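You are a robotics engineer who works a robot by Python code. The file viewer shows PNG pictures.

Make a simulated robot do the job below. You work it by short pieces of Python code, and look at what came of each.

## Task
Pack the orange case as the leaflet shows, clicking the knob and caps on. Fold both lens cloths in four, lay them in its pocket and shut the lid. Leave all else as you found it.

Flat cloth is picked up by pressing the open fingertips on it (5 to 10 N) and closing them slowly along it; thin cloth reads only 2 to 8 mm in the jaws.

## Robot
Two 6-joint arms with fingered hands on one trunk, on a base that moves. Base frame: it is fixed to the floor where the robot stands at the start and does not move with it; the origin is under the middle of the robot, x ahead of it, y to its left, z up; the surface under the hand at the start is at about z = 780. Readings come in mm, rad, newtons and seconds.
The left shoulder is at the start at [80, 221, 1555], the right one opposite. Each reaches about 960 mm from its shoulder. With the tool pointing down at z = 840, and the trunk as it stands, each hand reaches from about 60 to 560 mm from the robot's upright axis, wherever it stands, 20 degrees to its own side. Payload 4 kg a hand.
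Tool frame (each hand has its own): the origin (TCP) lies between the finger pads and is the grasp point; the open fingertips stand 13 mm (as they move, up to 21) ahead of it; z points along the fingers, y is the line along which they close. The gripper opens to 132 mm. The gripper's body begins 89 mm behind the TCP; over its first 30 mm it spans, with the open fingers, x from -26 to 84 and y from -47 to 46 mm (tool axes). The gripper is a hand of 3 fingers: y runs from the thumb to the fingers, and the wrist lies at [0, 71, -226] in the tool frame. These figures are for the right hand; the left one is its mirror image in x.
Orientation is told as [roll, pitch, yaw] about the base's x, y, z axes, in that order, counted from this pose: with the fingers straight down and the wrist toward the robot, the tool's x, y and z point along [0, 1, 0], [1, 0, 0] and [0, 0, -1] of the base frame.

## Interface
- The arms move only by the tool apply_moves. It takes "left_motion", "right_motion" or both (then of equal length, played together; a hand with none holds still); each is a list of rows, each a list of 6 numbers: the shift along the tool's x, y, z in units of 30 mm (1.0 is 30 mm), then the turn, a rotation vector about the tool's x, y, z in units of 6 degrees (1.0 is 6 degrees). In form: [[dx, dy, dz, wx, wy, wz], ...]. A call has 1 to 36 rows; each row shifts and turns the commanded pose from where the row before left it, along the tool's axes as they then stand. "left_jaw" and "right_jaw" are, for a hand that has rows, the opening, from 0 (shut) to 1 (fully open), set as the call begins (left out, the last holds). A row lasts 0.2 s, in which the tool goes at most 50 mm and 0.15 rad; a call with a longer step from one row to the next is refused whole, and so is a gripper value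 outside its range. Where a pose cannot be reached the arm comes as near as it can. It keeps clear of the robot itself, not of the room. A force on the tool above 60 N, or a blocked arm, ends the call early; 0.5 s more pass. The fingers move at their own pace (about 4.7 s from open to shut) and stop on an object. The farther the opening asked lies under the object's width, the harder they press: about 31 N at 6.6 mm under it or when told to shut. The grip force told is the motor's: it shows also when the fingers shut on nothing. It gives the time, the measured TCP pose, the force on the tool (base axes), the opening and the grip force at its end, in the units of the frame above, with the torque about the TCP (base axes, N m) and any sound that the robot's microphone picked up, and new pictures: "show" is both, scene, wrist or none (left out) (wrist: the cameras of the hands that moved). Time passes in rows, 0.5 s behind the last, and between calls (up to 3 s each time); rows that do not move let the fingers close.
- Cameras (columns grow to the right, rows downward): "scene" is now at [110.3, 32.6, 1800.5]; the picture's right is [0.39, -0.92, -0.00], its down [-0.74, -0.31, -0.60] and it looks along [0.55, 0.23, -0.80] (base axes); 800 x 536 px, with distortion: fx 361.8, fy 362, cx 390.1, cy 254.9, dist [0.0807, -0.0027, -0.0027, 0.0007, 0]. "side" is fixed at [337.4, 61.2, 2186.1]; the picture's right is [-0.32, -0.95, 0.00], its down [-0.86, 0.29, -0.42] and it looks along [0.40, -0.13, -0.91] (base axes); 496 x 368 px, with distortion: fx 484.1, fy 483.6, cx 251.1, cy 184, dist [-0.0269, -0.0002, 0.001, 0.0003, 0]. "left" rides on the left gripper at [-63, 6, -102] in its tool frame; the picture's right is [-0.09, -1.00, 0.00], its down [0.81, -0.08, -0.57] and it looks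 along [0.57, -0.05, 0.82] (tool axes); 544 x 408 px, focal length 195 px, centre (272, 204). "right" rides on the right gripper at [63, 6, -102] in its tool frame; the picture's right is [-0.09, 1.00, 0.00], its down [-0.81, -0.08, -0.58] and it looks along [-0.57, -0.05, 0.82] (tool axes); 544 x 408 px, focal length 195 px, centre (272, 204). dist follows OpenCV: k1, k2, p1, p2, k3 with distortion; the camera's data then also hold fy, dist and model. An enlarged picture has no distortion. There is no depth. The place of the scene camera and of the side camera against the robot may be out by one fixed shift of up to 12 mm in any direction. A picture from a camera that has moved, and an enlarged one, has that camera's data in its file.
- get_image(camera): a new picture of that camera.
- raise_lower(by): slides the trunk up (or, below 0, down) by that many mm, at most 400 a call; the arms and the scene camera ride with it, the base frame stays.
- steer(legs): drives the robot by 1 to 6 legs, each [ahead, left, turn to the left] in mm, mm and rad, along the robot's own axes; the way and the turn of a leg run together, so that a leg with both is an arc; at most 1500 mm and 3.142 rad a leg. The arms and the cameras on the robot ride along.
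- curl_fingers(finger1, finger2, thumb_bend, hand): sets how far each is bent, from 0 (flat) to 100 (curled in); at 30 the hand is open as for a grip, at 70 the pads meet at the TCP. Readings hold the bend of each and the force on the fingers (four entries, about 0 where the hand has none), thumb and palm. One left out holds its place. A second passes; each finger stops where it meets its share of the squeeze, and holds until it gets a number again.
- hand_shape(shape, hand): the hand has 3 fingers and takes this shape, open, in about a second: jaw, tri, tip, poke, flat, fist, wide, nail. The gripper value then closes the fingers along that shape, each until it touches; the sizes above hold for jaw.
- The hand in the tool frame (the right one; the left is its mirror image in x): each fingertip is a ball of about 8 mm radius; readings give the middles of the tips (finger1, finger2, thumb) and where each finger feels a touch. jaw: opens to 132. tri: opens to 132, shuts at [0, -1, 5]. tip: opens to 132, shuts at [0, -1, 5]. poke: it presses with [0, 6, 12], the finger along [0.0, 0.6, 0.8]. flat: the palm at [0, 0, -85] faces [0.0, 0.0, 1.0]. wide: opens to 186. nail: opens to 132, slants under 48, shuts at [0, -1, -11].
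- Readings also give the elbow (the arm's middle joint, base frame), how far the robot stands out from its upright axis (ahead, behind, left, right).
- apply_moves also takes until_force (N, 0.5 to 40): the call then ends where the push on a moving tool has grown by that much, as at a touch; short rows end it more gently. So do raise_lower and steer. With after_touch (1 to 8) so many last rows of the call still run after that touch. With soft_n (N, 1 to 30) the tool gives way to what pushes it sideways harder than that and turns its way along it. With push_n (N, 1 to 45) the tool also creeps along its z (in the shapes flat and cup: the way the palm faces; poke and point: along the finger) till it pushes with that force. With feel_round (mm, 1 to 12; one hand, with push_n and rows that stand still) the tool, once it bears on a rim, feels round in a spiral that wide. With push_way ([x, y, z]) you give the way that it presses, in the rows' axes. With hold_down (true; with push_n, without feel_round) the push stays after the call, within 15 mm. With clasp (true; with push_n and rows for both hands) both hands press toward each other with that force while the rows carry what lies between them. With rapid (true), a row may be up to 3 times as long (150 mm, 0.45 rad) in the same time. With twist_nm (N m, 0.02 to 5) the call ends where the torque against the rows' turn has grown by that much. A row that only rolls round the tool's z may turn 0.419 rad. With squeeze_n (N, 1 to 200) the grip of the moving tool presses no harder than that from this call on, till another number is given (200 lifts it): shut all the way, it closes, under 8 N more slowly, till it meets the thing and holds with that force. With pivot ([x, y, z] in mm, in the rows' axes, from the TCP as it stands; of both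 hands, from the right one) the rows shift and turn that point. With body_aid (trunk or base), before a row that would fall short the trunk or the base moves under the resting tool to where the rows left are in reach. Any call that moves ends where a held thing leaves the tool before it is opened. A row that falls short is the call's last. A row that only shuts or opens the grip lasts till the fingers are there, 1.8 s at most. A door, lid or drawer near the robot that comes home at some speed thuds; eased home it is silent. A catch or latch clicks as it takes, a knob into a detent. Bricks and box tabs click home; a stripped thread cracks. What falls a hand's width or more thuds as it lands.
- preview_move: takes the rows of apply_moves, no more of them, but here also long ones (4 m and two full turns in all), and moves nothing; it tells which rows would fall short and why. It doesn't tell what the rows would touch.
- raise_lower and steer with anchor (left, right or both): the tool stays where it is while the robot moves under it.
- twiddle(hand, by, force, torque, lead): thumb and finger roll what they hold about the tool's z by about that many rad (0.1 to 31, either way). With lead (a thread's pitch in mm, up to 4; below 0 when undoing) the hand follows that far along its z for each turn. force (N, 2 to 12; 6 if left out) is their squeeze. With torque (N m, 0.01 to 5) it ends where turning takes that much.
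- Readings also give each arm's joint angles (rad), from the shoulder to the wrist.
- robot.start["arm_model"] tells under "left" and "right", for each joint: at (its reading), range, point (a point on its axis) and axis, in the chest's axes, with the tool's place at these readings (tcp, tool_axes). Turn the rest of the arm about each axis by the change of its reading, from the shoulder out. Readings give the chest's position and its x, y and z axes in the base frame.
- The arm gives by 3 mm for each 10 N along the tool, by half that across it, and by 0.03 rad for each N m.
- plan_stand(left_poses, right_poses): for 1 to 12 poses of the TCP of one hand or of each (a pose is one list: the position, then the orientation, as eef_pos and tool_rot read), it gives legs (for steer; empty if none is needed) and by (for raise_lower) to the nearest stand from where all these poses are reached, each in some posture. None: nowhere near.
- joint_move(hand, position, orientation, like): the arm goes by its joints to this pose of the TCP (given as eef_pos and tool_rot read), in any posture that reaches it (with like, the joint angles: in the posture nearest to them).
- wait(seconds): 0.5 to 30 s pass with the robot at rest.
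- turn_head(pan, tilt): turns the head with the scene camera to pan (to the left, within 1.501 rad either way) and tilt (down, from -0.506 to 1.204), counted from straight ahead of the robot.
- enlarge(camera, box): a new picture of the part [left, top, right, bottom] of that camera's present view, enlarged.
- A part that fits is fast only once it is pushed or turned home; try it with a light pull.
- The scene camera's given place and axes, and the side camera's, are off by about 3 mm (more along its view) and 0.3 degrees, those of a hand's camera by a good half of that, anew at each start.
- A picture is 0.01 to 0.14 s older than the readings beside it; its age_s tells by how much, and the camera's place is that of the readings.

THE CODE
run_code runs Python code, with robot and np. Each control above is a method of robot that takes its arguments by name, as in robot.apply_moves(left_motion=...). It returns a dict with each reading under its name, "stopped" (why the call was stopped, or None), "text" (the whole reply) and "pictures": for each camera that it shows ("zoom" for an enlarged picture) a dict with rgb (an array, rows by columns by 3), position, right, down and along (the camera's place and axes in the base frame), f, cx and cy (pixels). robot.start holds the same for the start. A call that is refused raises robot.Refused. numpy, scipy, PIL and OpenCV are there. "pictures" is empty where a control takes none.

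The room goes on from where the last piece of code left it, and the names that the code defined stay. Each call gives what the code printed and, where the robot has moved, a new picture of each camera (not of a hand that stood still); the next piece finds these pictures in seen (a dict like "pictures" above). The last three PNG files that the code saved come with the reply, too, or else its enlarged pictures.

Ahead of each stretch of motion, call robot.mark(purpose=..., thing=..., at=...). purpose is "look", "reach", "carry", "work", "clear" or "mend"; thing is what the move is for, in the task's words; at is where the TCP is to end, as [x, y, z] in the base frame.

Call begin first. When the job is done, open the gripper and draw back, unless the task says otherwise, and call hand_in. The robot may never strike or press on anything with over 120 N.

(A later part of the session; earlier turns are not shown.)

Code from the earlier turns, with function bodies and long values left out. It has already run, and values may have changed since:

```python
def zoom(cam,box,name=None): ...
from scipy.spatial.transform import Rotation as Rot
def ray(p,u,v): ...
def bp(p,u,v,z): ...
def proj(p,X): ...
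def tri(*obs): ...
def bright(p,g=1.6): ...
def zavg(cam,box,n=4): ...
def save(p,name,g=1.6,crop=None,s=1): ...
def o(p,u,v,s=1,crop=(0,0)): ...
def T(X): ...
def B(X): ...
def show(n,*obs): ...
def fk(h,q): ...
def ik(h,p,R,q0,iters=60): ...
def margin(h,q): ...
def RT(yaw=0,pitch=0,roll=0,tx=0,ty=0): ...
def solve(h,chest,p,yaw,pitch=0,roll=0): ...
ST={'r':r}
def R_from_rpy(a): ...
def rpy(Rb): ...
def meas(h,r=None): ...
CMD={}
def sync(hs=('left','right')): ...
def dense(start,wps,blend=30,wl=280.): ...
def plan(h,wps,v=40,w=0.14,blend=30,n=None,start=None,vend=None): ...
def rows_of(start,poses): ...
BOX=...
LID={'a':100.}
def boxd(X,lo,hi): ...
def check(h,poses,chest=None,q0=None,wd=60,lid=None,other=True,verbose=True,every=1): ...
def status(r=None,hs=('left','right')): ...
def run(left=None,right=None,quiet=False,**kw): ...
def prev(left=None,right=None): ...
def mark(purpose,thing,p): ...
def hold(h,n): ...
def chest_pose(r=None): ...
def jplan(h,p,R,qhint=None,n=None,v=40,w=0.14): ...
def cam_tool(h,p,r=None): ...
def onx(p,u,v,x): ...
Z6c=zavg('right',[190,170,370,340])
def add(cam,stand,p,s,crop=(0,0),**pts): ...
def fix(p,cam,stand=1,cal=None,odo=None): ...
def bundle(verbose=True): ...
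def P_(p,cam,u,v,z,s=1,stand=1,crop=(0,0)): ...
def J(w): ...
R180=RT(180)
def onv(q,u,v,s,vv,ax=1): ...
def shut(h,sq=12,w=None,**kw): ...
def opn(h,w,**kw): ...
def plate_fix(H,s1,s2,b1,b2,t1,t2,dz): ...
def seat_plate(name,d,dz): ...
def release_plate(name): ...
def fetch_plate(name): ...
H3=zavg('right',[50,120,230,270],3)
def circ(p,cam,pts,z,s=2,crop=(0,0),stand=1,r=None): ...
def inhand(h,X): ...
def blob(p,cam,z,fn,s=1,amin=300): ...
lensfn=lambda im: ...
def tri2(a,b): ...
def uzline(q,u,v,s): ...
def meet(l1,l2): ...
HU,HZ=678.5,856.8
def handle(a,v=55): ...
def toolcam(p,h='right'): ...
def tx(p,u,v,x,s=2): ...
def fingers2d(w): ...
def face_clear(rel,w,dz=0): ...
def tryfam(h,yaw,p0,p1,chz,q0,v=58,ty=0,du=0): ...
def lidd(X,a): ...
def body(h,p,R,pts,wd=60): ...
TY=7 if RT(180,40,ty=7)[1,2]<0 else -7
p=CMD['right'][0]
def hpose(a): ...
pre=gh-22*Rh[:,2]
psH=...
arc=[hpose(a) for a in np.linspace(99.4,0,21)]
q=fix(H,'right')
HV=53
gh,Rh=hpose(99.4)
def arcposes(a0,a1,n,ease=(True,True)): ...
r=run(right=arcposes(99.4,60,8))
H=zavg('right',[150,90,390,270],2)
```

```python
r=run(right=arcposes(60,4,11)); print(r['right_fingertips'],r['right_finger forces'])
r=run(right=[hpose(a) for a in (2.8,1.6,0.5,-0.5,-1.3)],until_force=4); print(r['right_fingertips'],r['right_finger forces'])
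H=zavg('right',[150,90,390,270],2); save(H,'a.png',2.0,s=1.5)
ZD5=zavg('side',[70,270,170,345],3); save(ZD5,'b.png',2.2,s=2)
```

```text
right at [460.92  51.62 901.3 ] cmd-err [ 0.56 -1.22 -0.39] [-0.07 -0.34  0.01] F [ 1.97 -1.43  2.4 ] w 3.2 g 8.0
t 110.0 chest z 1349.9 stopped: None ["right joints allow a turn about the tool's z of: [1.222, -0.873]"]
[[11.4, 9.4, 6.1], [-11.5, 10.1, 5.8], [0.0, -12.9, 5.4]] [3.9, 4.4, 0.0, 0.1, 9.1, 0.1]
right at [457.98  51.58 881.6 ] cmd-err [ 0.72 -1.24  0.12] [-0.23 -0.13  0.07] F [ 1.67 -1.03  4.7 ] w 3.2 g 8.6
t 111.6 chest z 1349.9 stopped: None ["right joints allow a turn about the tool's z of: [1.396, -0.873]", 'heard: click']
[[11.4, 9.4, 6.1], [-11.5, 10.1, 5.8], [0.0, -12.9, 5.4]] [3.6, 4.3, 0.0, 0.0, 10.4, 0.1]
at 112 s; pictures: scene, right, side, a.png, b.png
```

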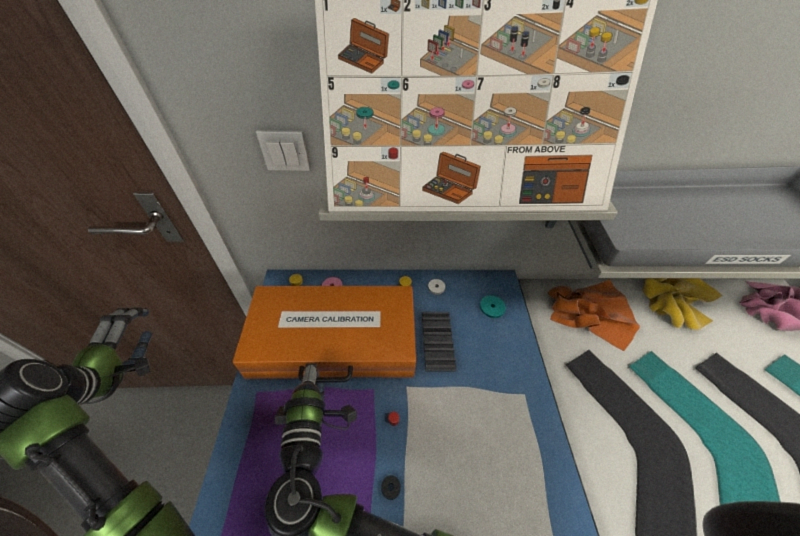

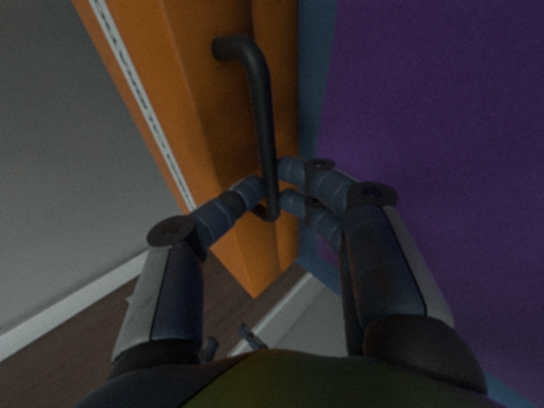

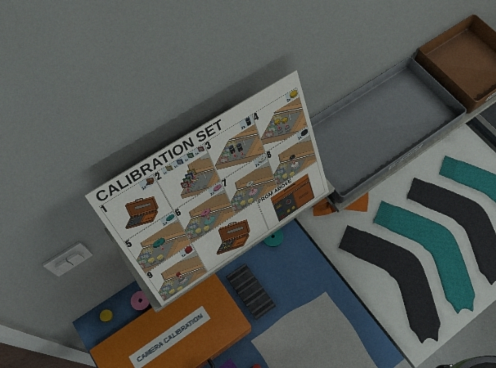

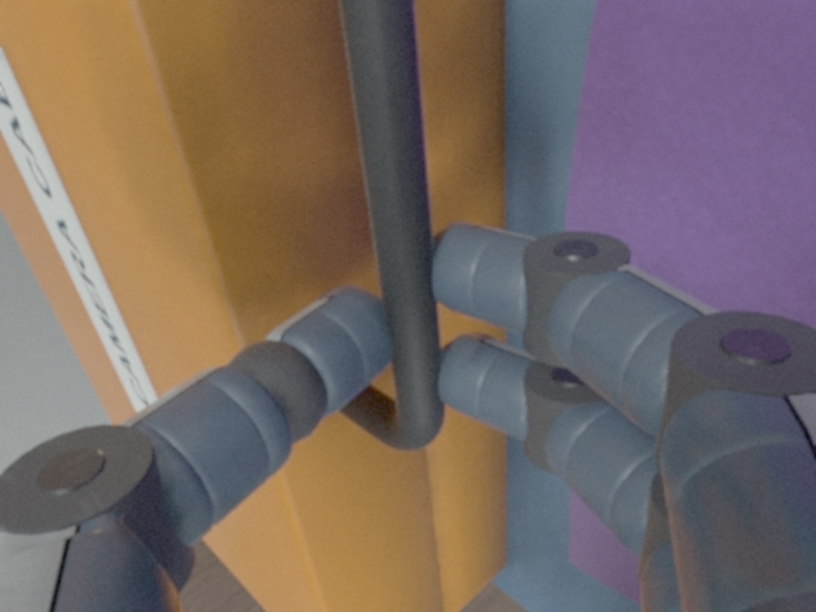

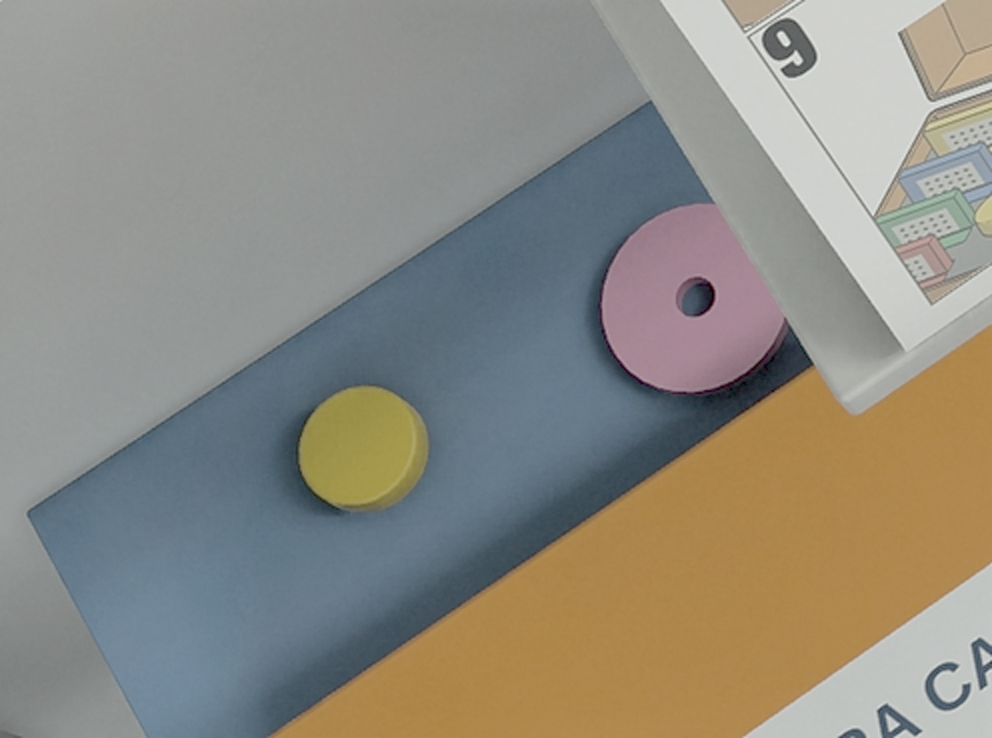

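```python
Z8=zavg('scene',[275,255,455,305],4); save(Z8,'a.png',2.0,s=2,crop=(0,100,800,440))
Z8a=zavg('scene',[280,260,350,300],4); save(Z8a,'b.png',2.0,s=1.5)
Z8b=zavg('scene',[385,260,455,300],4); save(Z8b,'c.png',2.0,s=1.5)
```

```text
at 112 s; pictures: a.png, b.png, c.png
```

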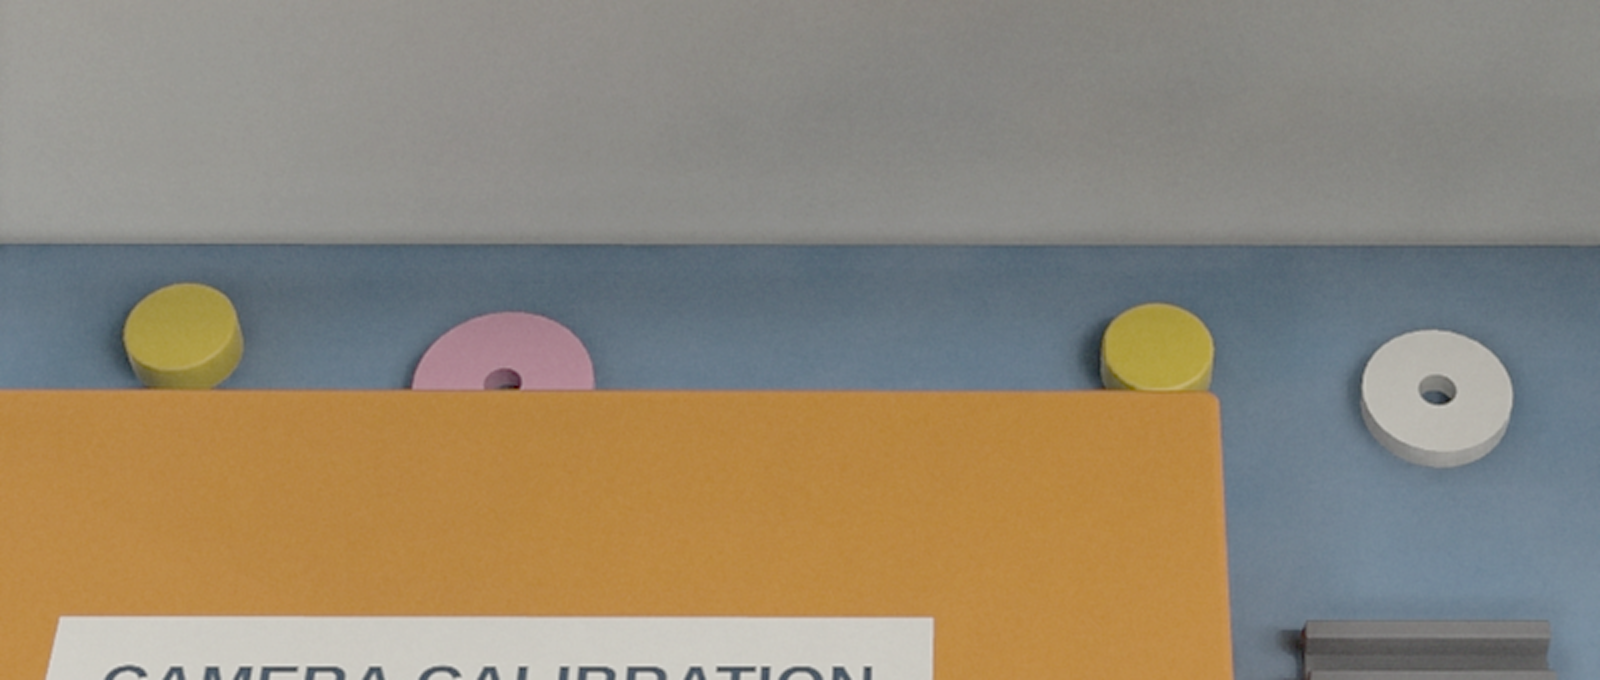

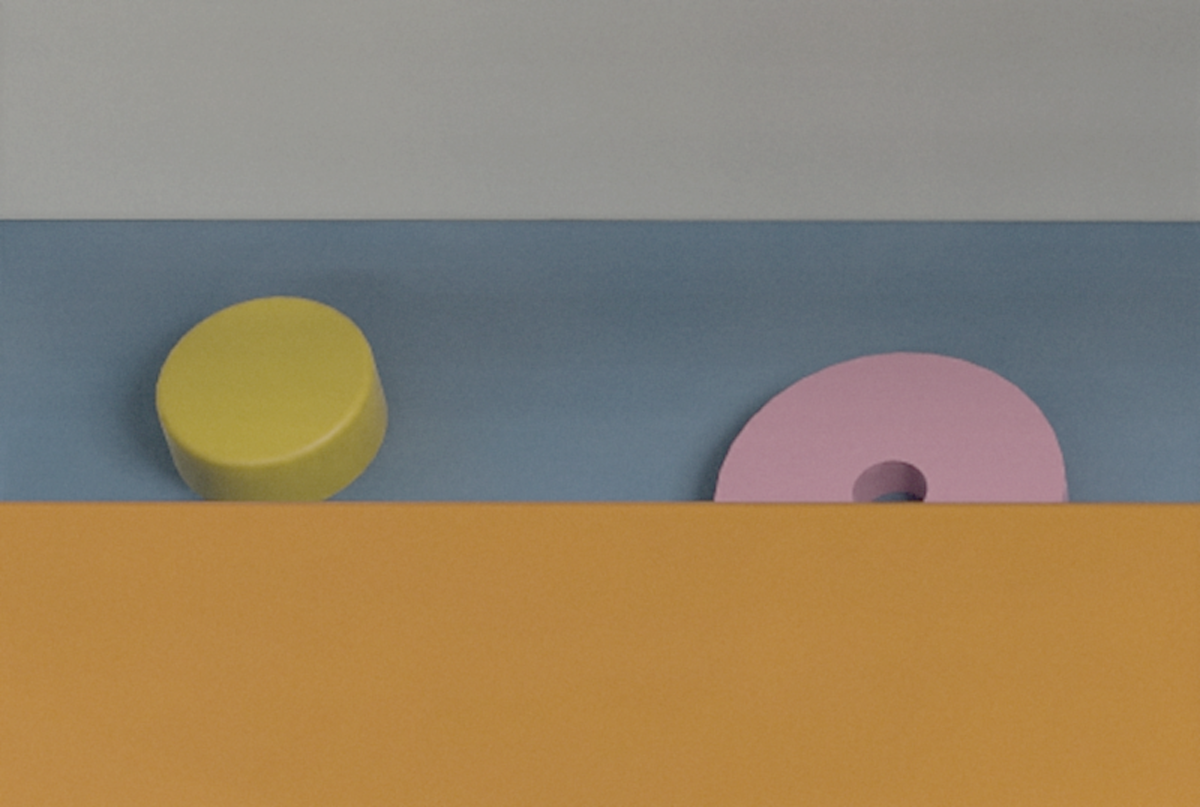

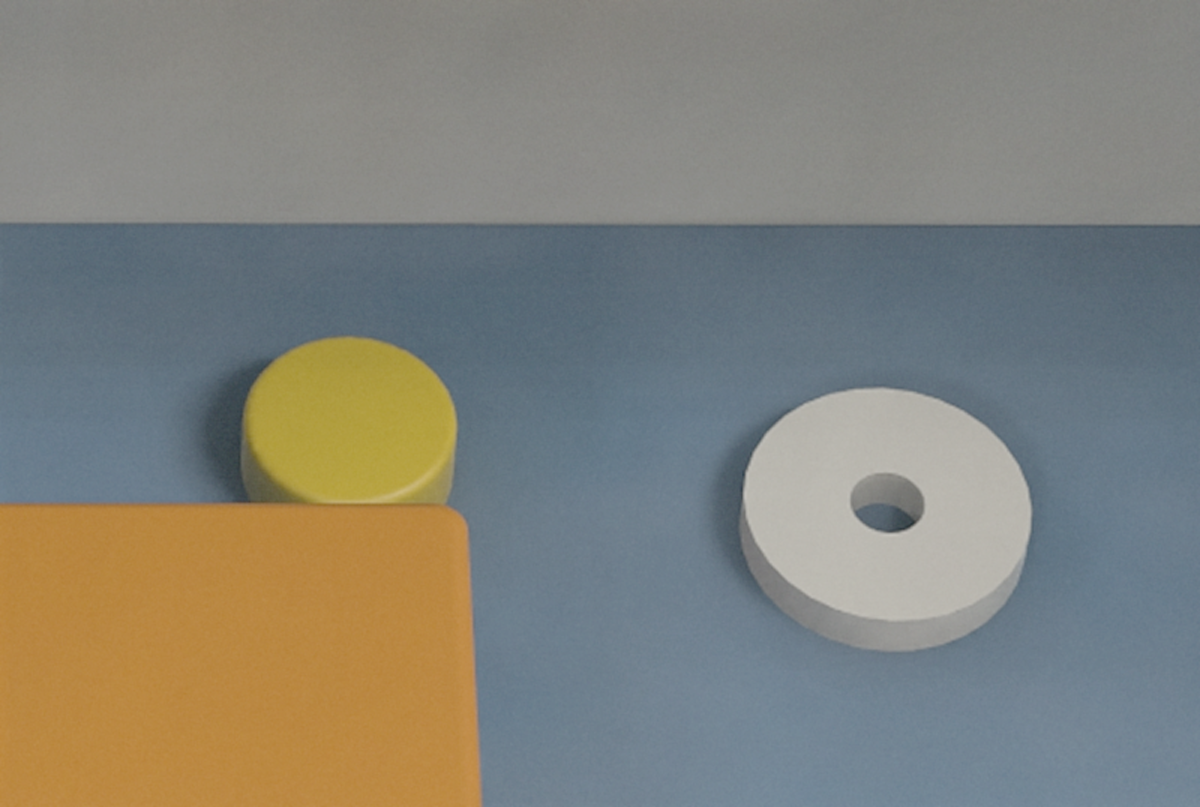

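```python
print('capB',tri2((Z8a,'scene',1,265,381,1.5),(ZD5,'side',1,358,447,2)))
print('pink',tri2((Z8a,'scene',1,890,490,1.5),(ZD5,'side',1,695,297,2)))
print('capA',tri2((Z8b,'scene',1,350,420,1.5),(Z6c,'right',1,276,492,2)))
cB=circ(Z8a,'scene',[(156,397),(280,296),(372,360),(250,466),(190,330),(345,317)],829.5,1.5)
cA=circ(Z8b,'scene',[(244,422),(350,337),(456,422),(350,503)],829.5,1.5)
cB2=circ(ZD5,'side',[(298,450),(362,386),(417,440),(355,506)],829.5,2)
pk=circ(ZD5,'side',[(601,300),(695,204),(690,392),(630,230),(630,366),(760,362)],824.5,2)
pk2=circ(Z8a,'scene',[(714,500),(905,352),(1065,490),(780,395),(1020,392)],824.5,1.5)
wh=circ(Z8b,'scene',[(744,500),(880,387),(1031,510),(895,621)],824.5,1.5); circ(Z8b,'scene',[(741,520),(800,625),(895,651),(990,622)],815.5,1.5,r=22)
print('table back',P_(Z8b,'scene',600,225,815.5,1.5),'lid back edge',P_(Z8b,'scene',200,505,905,1.5),P_(Z8b,'scene',468,520,905,1.5))
print(tri2((Z8a,'scene',1,600,503,1.5),(ZD5,'side',1,640,484,2)), meet(uzline(fix(Z8a,'scene'),600,503,1.5),uzline(fix(ZD5,'side'),640,484,2)))
print('wall from hand cam',)
LID['a']=-1.
for yw in(105,115,125):
    print(yw); check('right',[(np.array([746,-139,830.]),RT(yw))],q0=[-0.4,0.8,0,0.8,-0.7,-1.5,-1.6],other=False,wd=42)
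    check('left',[(np.array([736,50,829.]),RT(-yw))],q0=[-0.2,0.7,0,1.0,-0.6,-1.4,-1.8],other=False,wd=64)
    check('left',[(np.array([755,157,830.]),RT(-yw))],q0=[-0.2,0.7,0,1.0,-0.6,-1.4,-1.8],other=False,wd=42)
```

```text
capB (array([749.48, 152.43, 832.91]), [0.6, 0.6])
pink (array([732.57,  55.  , 828.27]), [0.4, 0.4])
capA (array([ 746.84, -138.94,  827.65]), [0.2, 0.2])
centre [752.38 153.2 ] dia 32.82 res 0.19 z 829.5
centre [ 745.83 -138.89] dia 32.43 res 0.2 z 829.5
centre [750.69 153.39] dia 33.11 res 0.04 z 829.5
centre [733.76  55.08] dia 53.99 res 0.91 z 824.5
centre [735.03  55.35] dia 53.44 res 0.29 z 824.5
centre [ 733.88 -221.54] dia 44.3 res 0.1 z 824.5
centre [ 734.15 -221.83] dia 44 res 0.23 z 815.5
table back [ 795.6  -181.06  815.5 ] lid back edge [ 674.32 -113.87  905.  ] [ 671.89 -150.77  905.  ]
(array([679.03,  83.99, 896.99]), [3.2, 3.2]) [676.9  901.26]
wall from hand cam
105
right 1 rows; ikerr 0.0 margin 0.45 dq 0.22 {'wall': (13, 'wrist'), 'table': (16, 'finger'), 'case': (35, 'finger'), 'lid': (11, 'cam')} q [-0.39  0.87  0.    0.58 -0.69 -1.56 -1.39]
left 1 rows; ikerr 0.0 margin 0.42 dq 0.19 {'wall': (23, 'wrist'), 'table': (16, 'finger'), 'case': (24, 'finger'), 'lid': (10, 'cam')} q [-0.24  0.65  0.    0.96 -0.7  -1.59 -1.62]
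left 1 rows; ikerr 0.0 margin 0.54 dq 0.14 {'wall': (4, 'wrist'), 'table': (16, 'finger'), 'case': (43, 'finger'), 'lid': (14, 'cam')} q [-0.06  0.67  0.    0.94 -0.69 -1.47 -1.76]
115
right 1 rows; ikerr 0.0 margin 0.51 dq 0.08 {'wall': (13, 'palm'), 'table': (16, 'finger'), 'case': (28, 'finger'), 'lid': (13, 'cam')} q [-0.4   0.79  0.    0.72 -0.7  -1.5  -1.56]
left 1 rows; ikerr 0.0 margin 0.5 dq 0.1 {'wall': (21, 'finger'), 'table': (16, 'finger'), 'case': (17, 'finger'), 'lid': (10, 'cam')} q [-0.23  0.61  0.    1.04 -0.68 -1.5  -1.78]
left 1 rows; ikerr 0.0 margin 0.62 dq 0.15 {'wall': (4, 'palm'), 'table': (16, 'finger'), 'case': (36, 'finger'), 'lid': (15, 'cam')} q [-0.05  0.62  0.    1.02 -0.65 -1.38 -1.92]
125
right 1 rows; ikerr 0.0 margin 0.58 dq 0.13 {'wall': (6, 'finger'), 'table': (16, 'finger'), 'case': (22, 'finger'), 'lid': (18, 'finger')} q [-0.39  0.73  0.    0.83 -0.69 -1.43 -1.73]
left 1 rows; ikerr 0.0 margin 0.59 dq 0.14 {'wall': (13, 'finger'), 'table': (16, 'finger'), 'case': (11, 'finger'), 'lid': (5, 'finger')} q [-0.23  0.57  0.    1.11 -0.65 -1.41 -1.94]
left 1 rows; ikerr 0.0 margin 0.71 dq 0.29 {'wall': (-3, 'finger'), 'table': (16, 'finger'), 'case': (30, 'finger'), 'lid': (18, 'cam')} q [-0.04  0.58  0.    1.09 -0.6  -1.3  -2.09]
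at 112 s; pictures: none, as the robot has not moved
```

```python
BOX['doorhandle']=([730,320,1020],[800,480,1090]); BOX['doorframe']=([778,240,0],[800,330,2100])
p,R=CMD['right']; RA=RT(110,2)
gA=np.array([746.2,-139.,830.])
psA=plan('right',[(p-32*R[:,2],R),(np.array([470,10,955]),RT(165,35)),(np.array([650,-135,945]),RT(118,20)),(np.array([738,-139,912]),RT(110,8)),(gA+[0,0,45],RA),(gA+[0,0,24],RA)],blend=40)
q=check('right',psA,wd=44); prev(right=psA)
print(np.array([x for x,_ in psA]).round())
```

```text
right 15 rows; ikerr 0.0 margin 0.27 dq 0.29 {'wall': (18, 'palm'), 'table': (40, 'finger'), 'shelf': (6, 'wrist'), 'leaflet': (29, 'wrist'), 'case': (35, 'finger'), 'lid': (14, 'finger'), 'other': (27, 'wrist')} q [-0.4   0.77  0.    0.82 -0.71 -1.6  -1.53]
every row is in reach
right fingertips at the last pose, as now bent (base frame): [[740.0, 83.0, 848.0], [759.0, 98.0, 849.0], [763.0, 73.0, 850.0]]
[[ 444.   51.  895.]
 [ 446.   37.  920.]
 [ 459.   22.  940.]
 [ 477.    5.  954.]
 [ 504.  -18.  953.]
 [ 532.  -40.  952.]
 [ 560.  -63.  950.]
 [ 588.  -85.  948.]
 [ 616. -107.  947.]
 [ 645. -129.  945.]
 [ 680. -136.  934.]
 [ 715. -138.  921.]
 [ 742. -139.  895.]
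 [ 746. -139.  867.]
 [ 746. -139.  854.]]
at 112 s; pictures: scene, side
```

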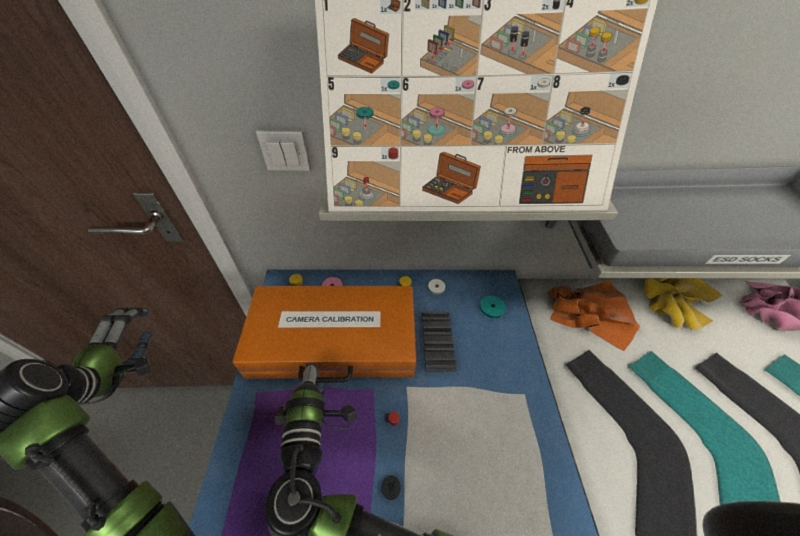

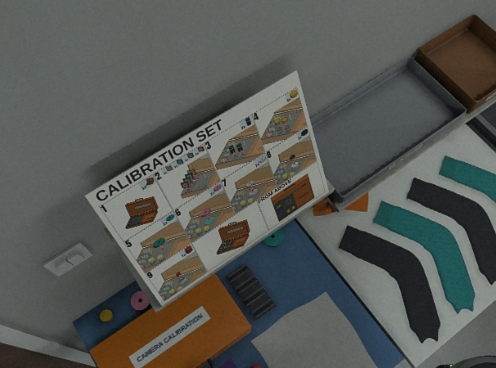

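```python
psA=plan('right',[(p-32*R[:,2],R),(np.array([470,0,955]),RT(165,35)),(np.array([630,-185,938]),RT(122,24)),(np.array([728,-180,900]),RT(110,9)),(gA+[0,0,45],RA),(gA+[0,0,24],RA)],blend=40)
q=check('right',psA,wd=44)
mark('clear','lid',p-32*R[:,2]); opn('right',22,quiet=True)
mark('reach','cap',gA); run(right=psA[:2],quiet=True); r=run(right=psA[2:],right_jaw=J(46))
H=zavg('right',[200,120,340,225],3); save(H,'a.png',2.0,s=2)
capfn=lambda im:(im[...,0]>1.8*im[...,2])&(im[...,1]>0.78*im[...,0])&(im[...,0]>35)
```

```text
right 15 rows; ikerr 0.0 margin 0.32 dq 0.3 {'wall': (18, 'palm'), 'table': (40, 'finger'), 'shelf': (22, 'wrist'), 'case': (35, 'finger'), 'lid': (1, 'finger'), 'other': (27, 'wrist')} q [-0.4   0.77  0.    0.82 -0.71 -1.6  -1.53]
right at [ 746.71 -140.15  855.4 ] cmd-err [ 0.51 -1.15  1.4 ] [-0.38 -0.15  0.02] F [ 0.11 -0.66  0.5 ] w 47.2 g 0.1
t 116.7 chest z 1349.9 stopped: None ["right joints allow a turn about the tool's z of: [0.524, -1.396]"]
at 117 s; pictures: scene, right, side, a.png
```

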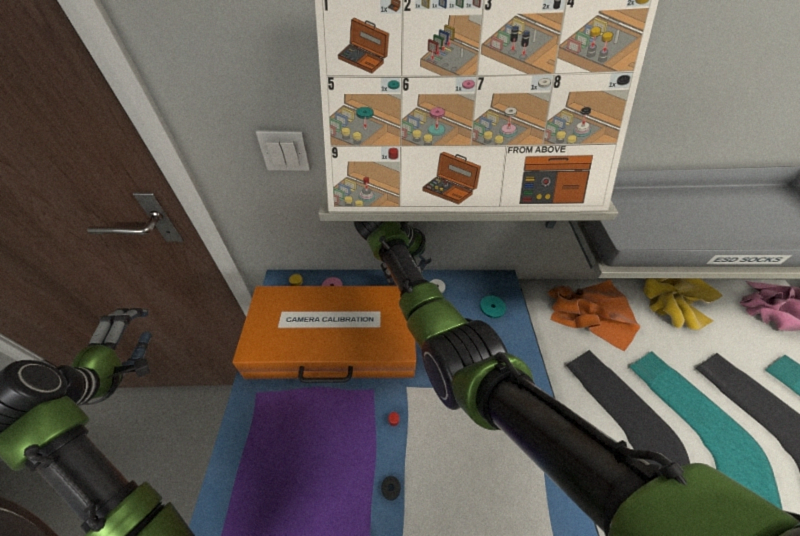

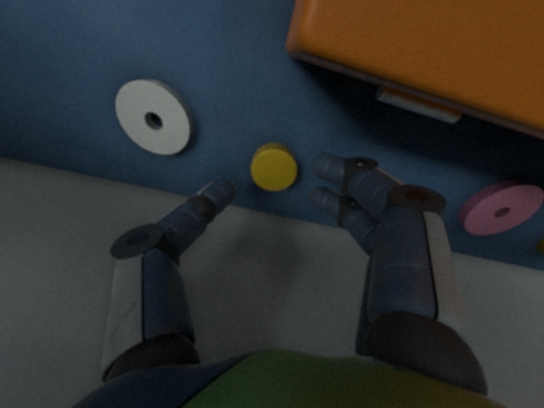

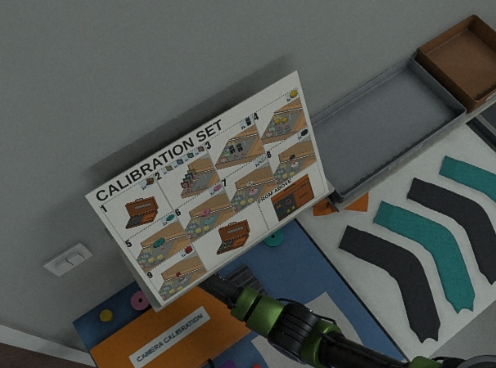

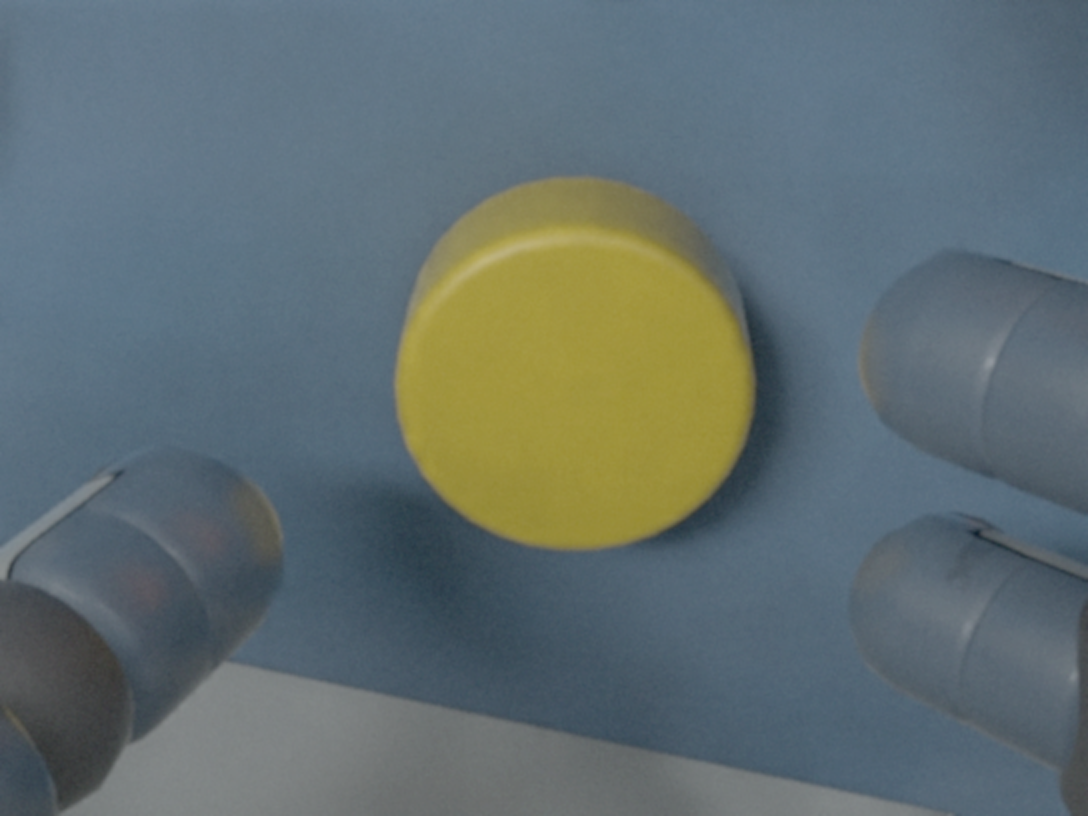

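```python
c=circ(H,'right',[(395,385),(756,392),(575,549),(450,505),(700,505)],828.8); c0=circ(H,'right',[(440,238),(500,194),(580,176),(660,199),(715,250)],816,r=16.4)
print('wall',P_(H,'right',230,661,815.5,2),P_(H,'right',950,813,815.5,2))
e=meas('right')[0]-CMD['right'][0]
g=np.r_[c[:2],830.]-RA@[-0.4,1.5,0]*[1,1,0]
r=run(right=plan('right',[(g-e,RA)],v=12),until_force=5)
r=shut('right',10); print(r['right_fingertips'],r['right_finger forces'])
assert 22<r['right_gripper_width']<34
g=CMD['right'][0]; zA=meas('right')[0][2]
RS=Rot.from_euler('z',40,degrees=True).as_matrix()@RA
sA=np.array([488,-345,g[2]])
ps=plan('right',[(g+[0,0,40],RA),(np.array([725,-240,880]),RT(112,6)),(np.array([640,-290,880]),RT(130,4)),(sA+[0,0,40],RS),(sA+[0,0,6],RS)],blend=40)
check('right',ps,wd=30)
```

```text
centre [ 745.47 -138.67] dia 33.41 res 0.09 z 828.8
centre [ 745.67 -138.87] dia 32.8 res 0.13 z 816
wall [ 795.53 -166.97  815.5 ] [795.54 -76.99 815.5 ]
right at [ 746.35 -139.62  835.4 ] cmd-err [ 1.24 -0.56  6.8 ] [-0.27 -0.11  0.13] F [ 0.8  -0.45  1.6 ] w 47.2 g 0.0
t 118.5 chest z 1349.8 stopped: stopped in row 4 (right hand): the force on the tool changed by as much as was asked; the commanded pose now lies on the row's line, as far along as the tool got ["right joints allow a turn about the tool's z of: [0.349, -1.396]", "stopped in row 4 (right hand): the force on the tool changed by as much as was asked; the commanded pose now lies on the row's line, as far along as the tool got"]
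right at [ 746.18 -139.47  835.4 ] cmd-err [-0.16  0.15  0.  ] [-0.11 -0.04  0.  ] F [0.34 0.42 1.4 ] w 26.0 g 9.8
t 120.0 chest z 1349.9 stopped: None ["right joints allow a turn about the tool's z of: [0.349, -1.396]"]
[[11.6, 23.2, 4.9], [-12.1, 21.6, 4.9], [0.0, -19.9, 3.4]] [5.7, 3.6, 0.1, 0.0, 8.2, 0.0]
right 13 rows; ikerr 0.0 margin 0.35 dq 0.18 {'wall': (18, 'palm'), 'table': (27, 'finger'), 'case': (37, 'finger'), 'lid': (18, 'finger')} q [-0.02 -0.22  0.    2.17 -0.33 -1.31 -2.61]
at 120 s; pictures: scene, right, side
```

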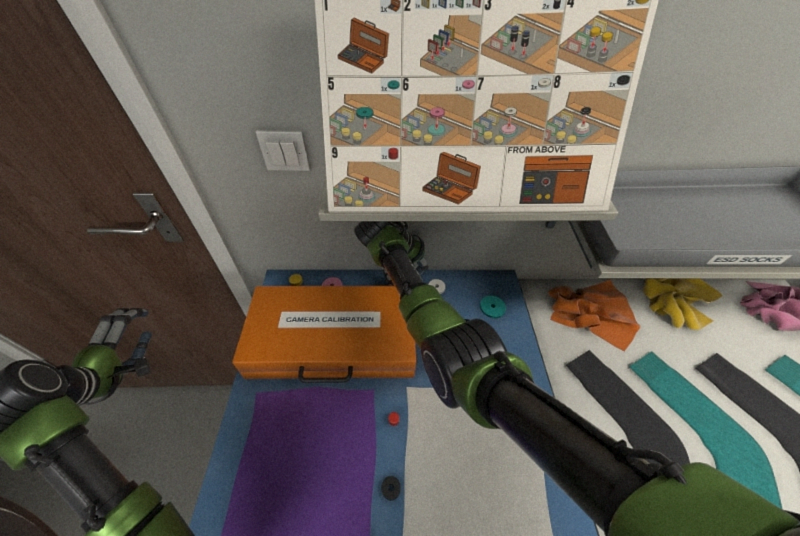

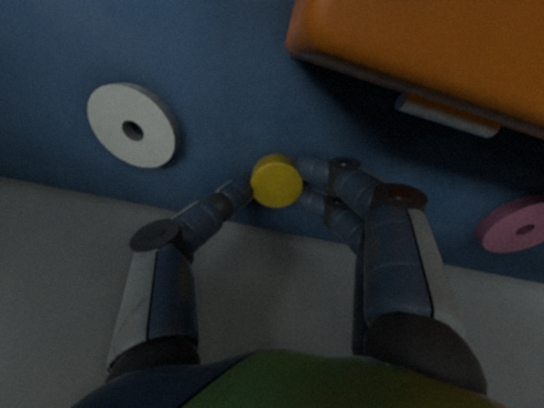

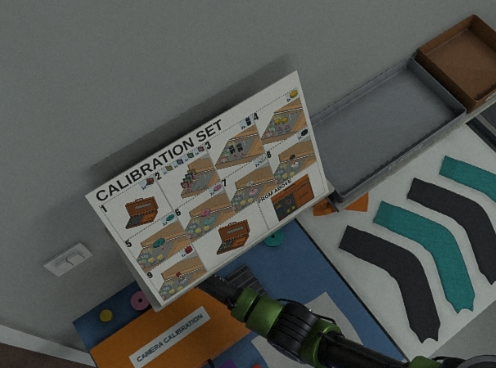

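```python
print(ST['r']['text'])
H7=zavg('right',[205,135,345,240],3); save(H7,'a.png',2.2,s=2)
H8=zavg('right',[70,70,210,175],3); save(H8,'b.png',2.2,s=2)
H9=zavg('right',[460,185,544,260],3); save(H9,'c.png',2.2,s=1)
```

```text
time_s: 120.0
left_eef_pos: [408.7, 534.4, 950.5]
left_tool_rot: [0.005, -1.218, 0.307]
left_wrist_force: [4.5, 0.8, -2.5]
left_mean force: [4.82, 0.85, -2.78]
left_wrist_torque: [0.03, 0.12, 0.08]
left_gripper_width: 38.8
left_grasp_force: 0.1
left_shape: jaw
left_bend: [58.0, 58.0, 58.0]
left_finger forces: [0.0, 0.0, 0.0, 0.0, 0.0, 0.0]
left_fingertips: [[-11.9, 28.2, 6.3], [12.1, 28.1, 4.5], [-0.5, -28.9, 4.1]]
left_joint angles: [0.876, -0.035, 0.0, 2.079, 0.389, -1.674, -0.747]
left_elbow: [103.0, 178.0, 974.0]
right_eef_pos: [754.5, 83.5, 835.4]
right_tool_rot: [-0.033, 0.019, 2.217]
right_wrist_force: [0.2, 0.5, 1.4]
right_mean force: [0.19, 0.19, 1.57]
right_wrist_torque: [-0.04, 0.04, -0.01]
right_gripper_width: 26.0
right_grasp_force: 9.8
right_shape: jaw
right_bend: [61.0, 62.0, 63.0]
right_finger forces: [5.7, 3.6, 0.1, 0.0, 8.2, 0.0]
right_fingertips: [[11.6, 23.2, 4.9], [-12.1, 21.6, 4.9], [0.0, -19.9, 3.4]]
right_touch: [[10.2, 18.3, 7.3], [-7.8, 16.0, 5.7], [-0.4, -12.9, 4.5]]
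right_joint angles: [-0.405, 0.756, 0.0, 0.803, -0.717, -1.571, -1.497]
right_elbow: [440.0, -83.0, 1103.0]
right joints allow a turn about the tool's z of: [0.349, -1.396]
trunk travel left (down, up): [-603.0, 237.0]
robot x, y, heading: [80.8, -78.1, 0.296]
stands out: [730.0, 290.0, 540.0, 310.0]
chest position: [84.1, -76.7, 1349.9]
chest axes: [[0.9564, 0.2921, -0.0023], [-0.2921, 0.9564, -0.0011], [0.0019, 0.0017, 1.0]]
head pan, tilt: [-0.002, 0.852]
at 120 s; pictures: a.png, b.png, c.png
```

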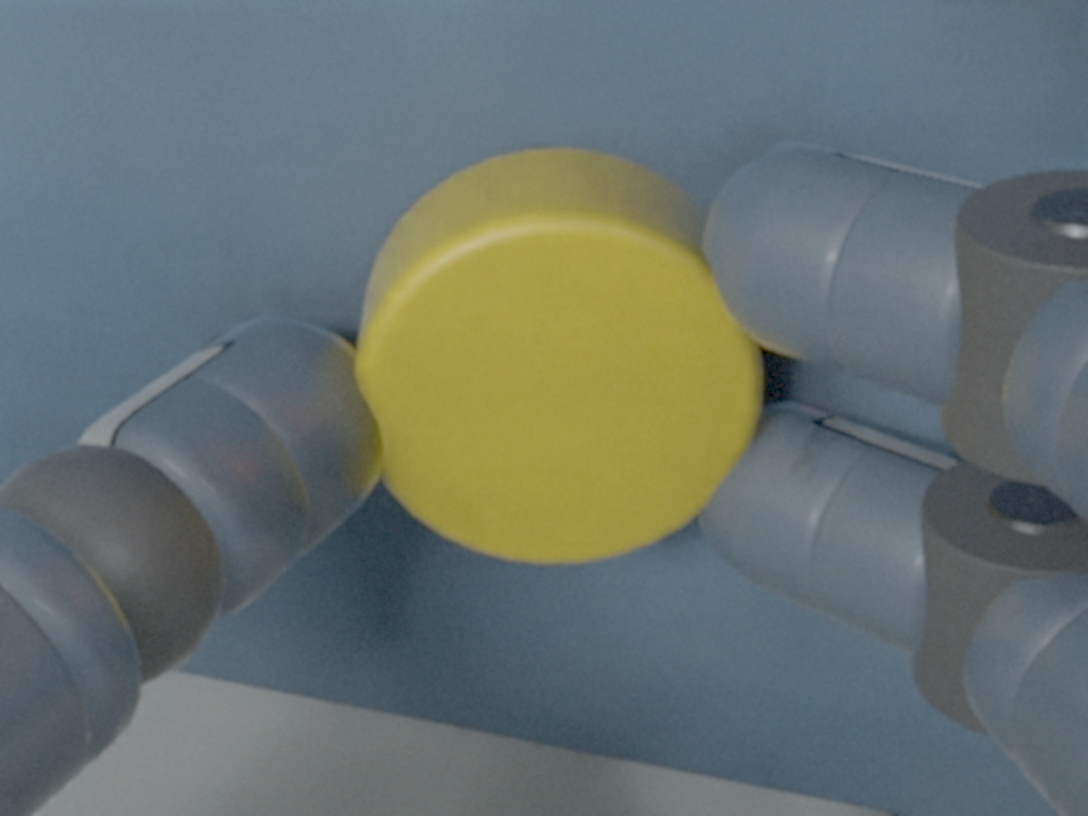

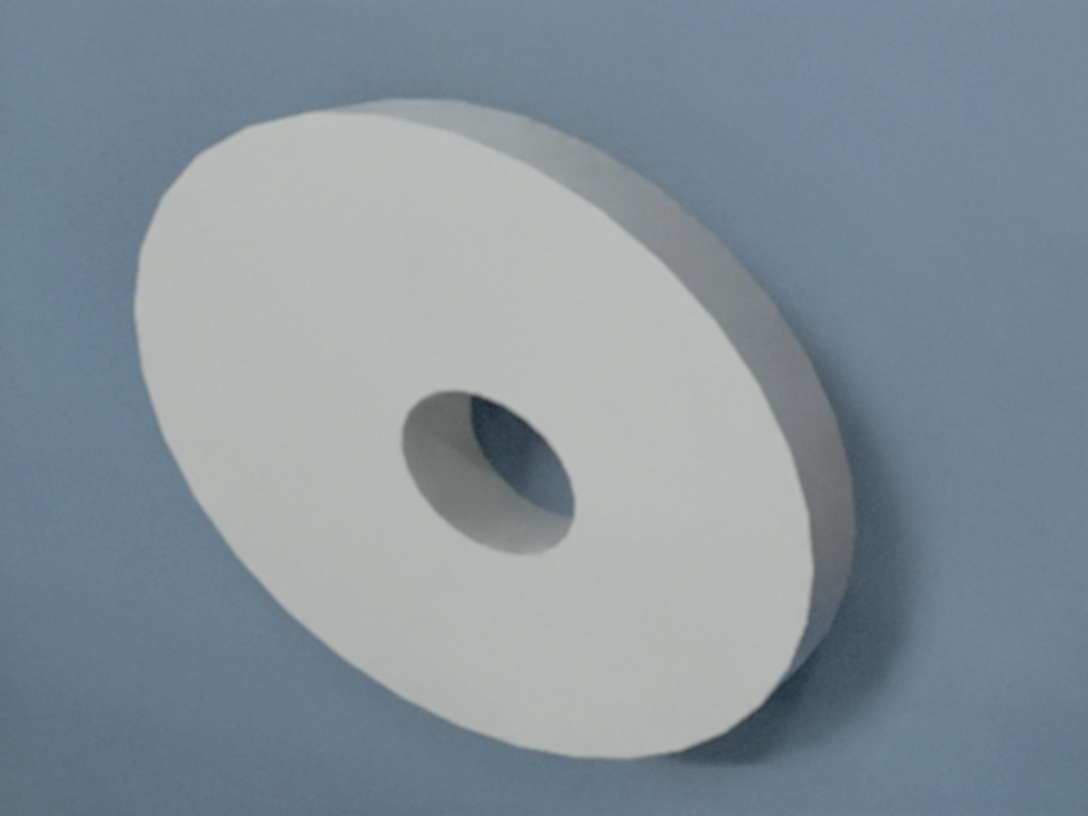

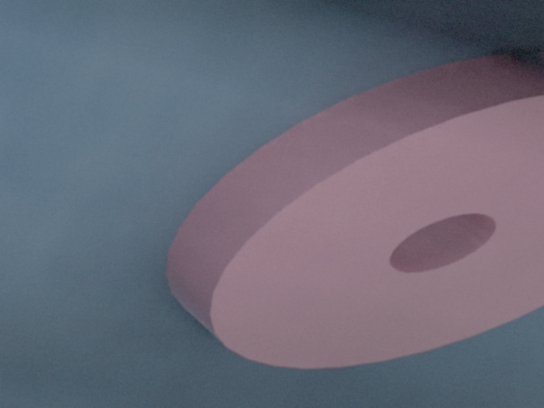

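```python
print(tri2((H8,'right',1,489,472,2),(H3,'right',1,324,252,2)), tri2((H8,'right',1,489,472,2),(Z8b,'scene',1,887,502,1.5)))
print(tri2((H9,'right',1,443,243,1),(ZD5,'side',1,695,297,2)),tri2((H9,'right',1,443,243,1),(Z8a,'scene',1,890,490,1.5)))
for z in (824.5,826,828):
    a=circ(H8,'right',[(134,305),(200,155),(310,113),(560,180),(760,385),(813,570),(760,705),(620,759),(400,692),(235,555)],z)
    b=circ(H8,'right',[(440,99),(560,130),(660,185),(770,300),(835,420),(856,520)],z-9,r=22)
print(P_(H7,'right',180,672,815.5,2),P_(H7,'right',890,814,815.5,2))
circ(H7,'right',[(355,372),(764,390),(555,563),(430,527),(690,523)],828.8);circ(H7,'right',[(400,222),(470,166),(560,148),(640,165),(700,213)],816,r=16.4)
```

```text
(array([ 733.02, -222.23,  824.92]), [0.0, 0.0]) (array([ 732.2 , -221.12,  826.8 ]), [0.0, 0.0])
(array([733.45,  55.51, 826.29]), [0.4, 0.4]) (array([733.74,  54.88, 826.74]), [0.1, 0.1])
centre [ 733.42 -222.47] dia 44.89 res 0.24 z 824.5
centre [ 733.27 -222.59] dia 44 res 0.21 z 815.5
centre [ 732.71 -221.54] dia 44.28 res 0.24 z 826
centre [ 732.87 -221.94] dia 44 res 0.15 z 817
centre [ 731.76 -220.3 ] dia 43.47 res 0.23 z 828
centre [ 732.32 -221.07] dia 44 res 0.2 z 819
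[ 796.13 -163.31  815.5 ] [796.23 -82.24 815.5 ]
centre [ 745.07 -135.76] dia 33.66 res 0.11 z 828.8
centre [ 744.89 -136.21] dia 32.8 res 0.12 z 816
at 120 s; pictures: none, as the robot has not moved
```

```python
Z=zavg('scene',[340,205,460,320],3); save(Z,'a.png',2.2,s=1.5)
Hh=zavg('right',[250,0,544,220],3); save(Hh,'b.png',2.2,s=2)
p,R=meas('right'); print(p,R@[63,6,-102]+p,R@[84,6,-89]+p)
```

```text
[ 746.18 -139.47  835.4 ] [ 681.19 -154.88  935.13] [ 661.97 -162.19  921.45]
at 120 s; pictures: a.png, b.png
```

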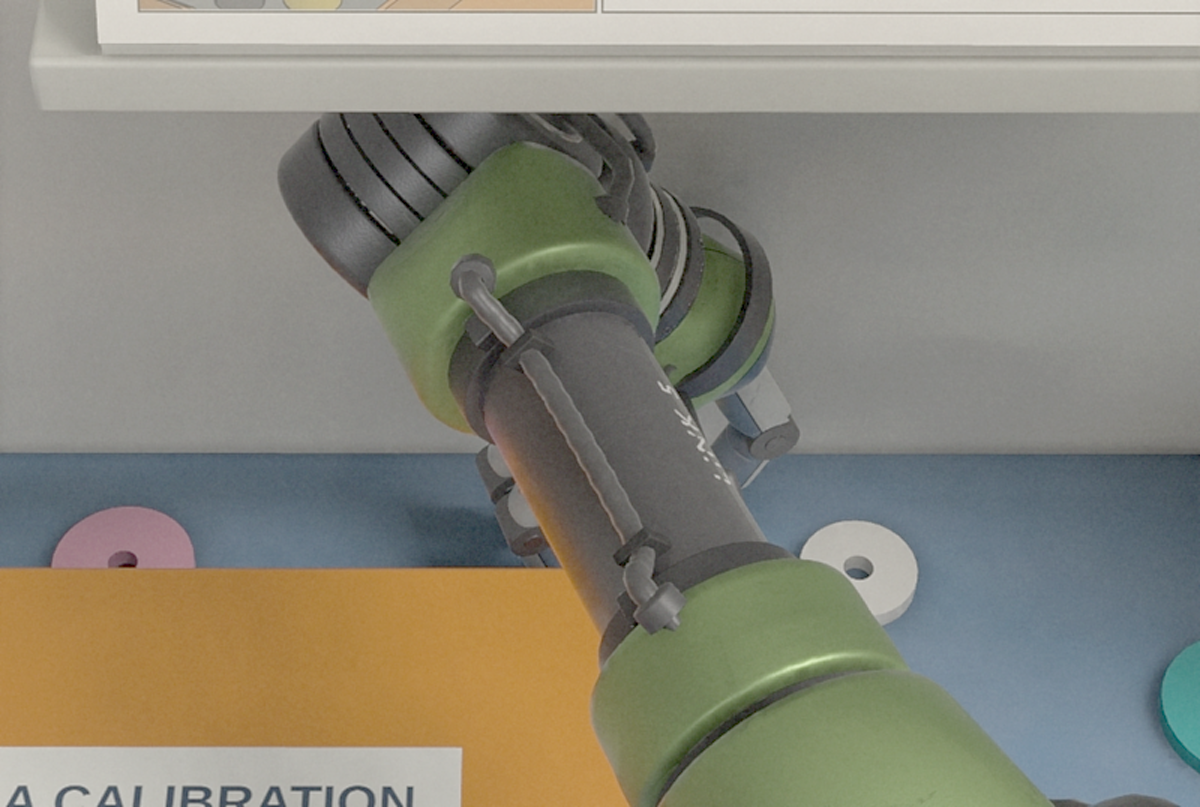

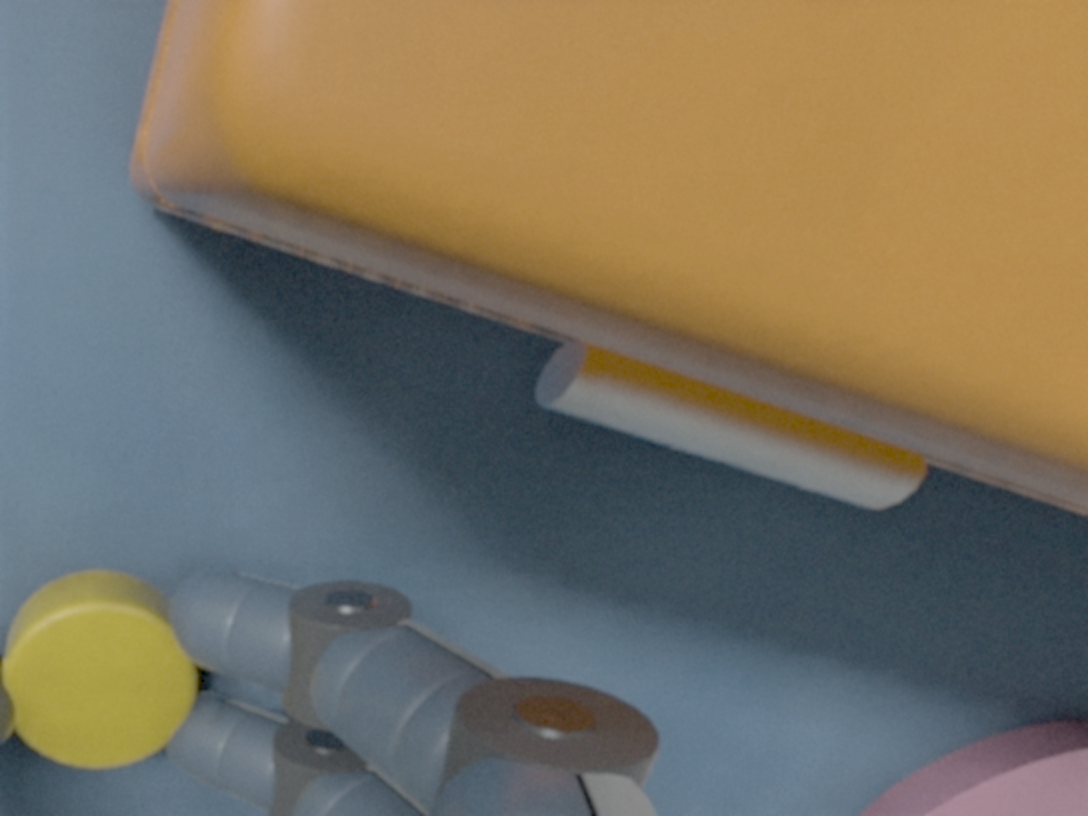

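```python
ZT=816.5
mark('carry','cap',sA)
r=run(right=ps); print(r.get('right_touch'))
assert r['right_gripper_width']>22
r=run(right=plan('right',[(sA+[0,0,-4],RS)],v=4),until_force=3); print(r.get('right_touch'),r['right_finger forces'],r['right_wrist_torque'])
```

```text
right at [ 486.81 -345.04  840.5 ] cmd-err [-1.19 -0.04 -0.9 ] [ 0.25  0.18 -0.27] F [-0.28 -0.23  0.  ] w 24.8 g 10.3
t 123.2 chest z 1349.9 stopped: None ["right joints allow a turn about the tool's z of: [1.047, -0.349]"]
[[9.1, 16.0, 5.5], [-8.5, 15.1, 4.8], [0.7, -13.9, 4.0]]
right at [ 486.5  -345.05  835.1 ] cmd-err [-1.5  -0.05  3.7 ] [ 0.25  0.18 -0.27] F [-0.22 -0.04  0.6 ] w 24.8 g 10.4
t 124.7 chest z 1349.8 stopped: stopped in row 5 (right hand): the force on the tool changed by as much as was asked; the commanded pose now lies on the row's line, as far along as the tool got ["right joints allow a turn about the tool's z of: [1.222, -0.349]", "stopped in row 5 (right hand): the force on the tool changed by as much as was asked; the commanded pose now lies on the row's line, as far along as the tool got"]
[[9.4, 16.3, 5.9], [-8.4, 14.4, 4.0], [-0.6, -14.7, 4.2]] [5.9, 3.9, 0.1, 0.0, 9.3, 0.0] [0.03, -0.01, 0.0]
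at 125 s; pictures: scene, right, side
```

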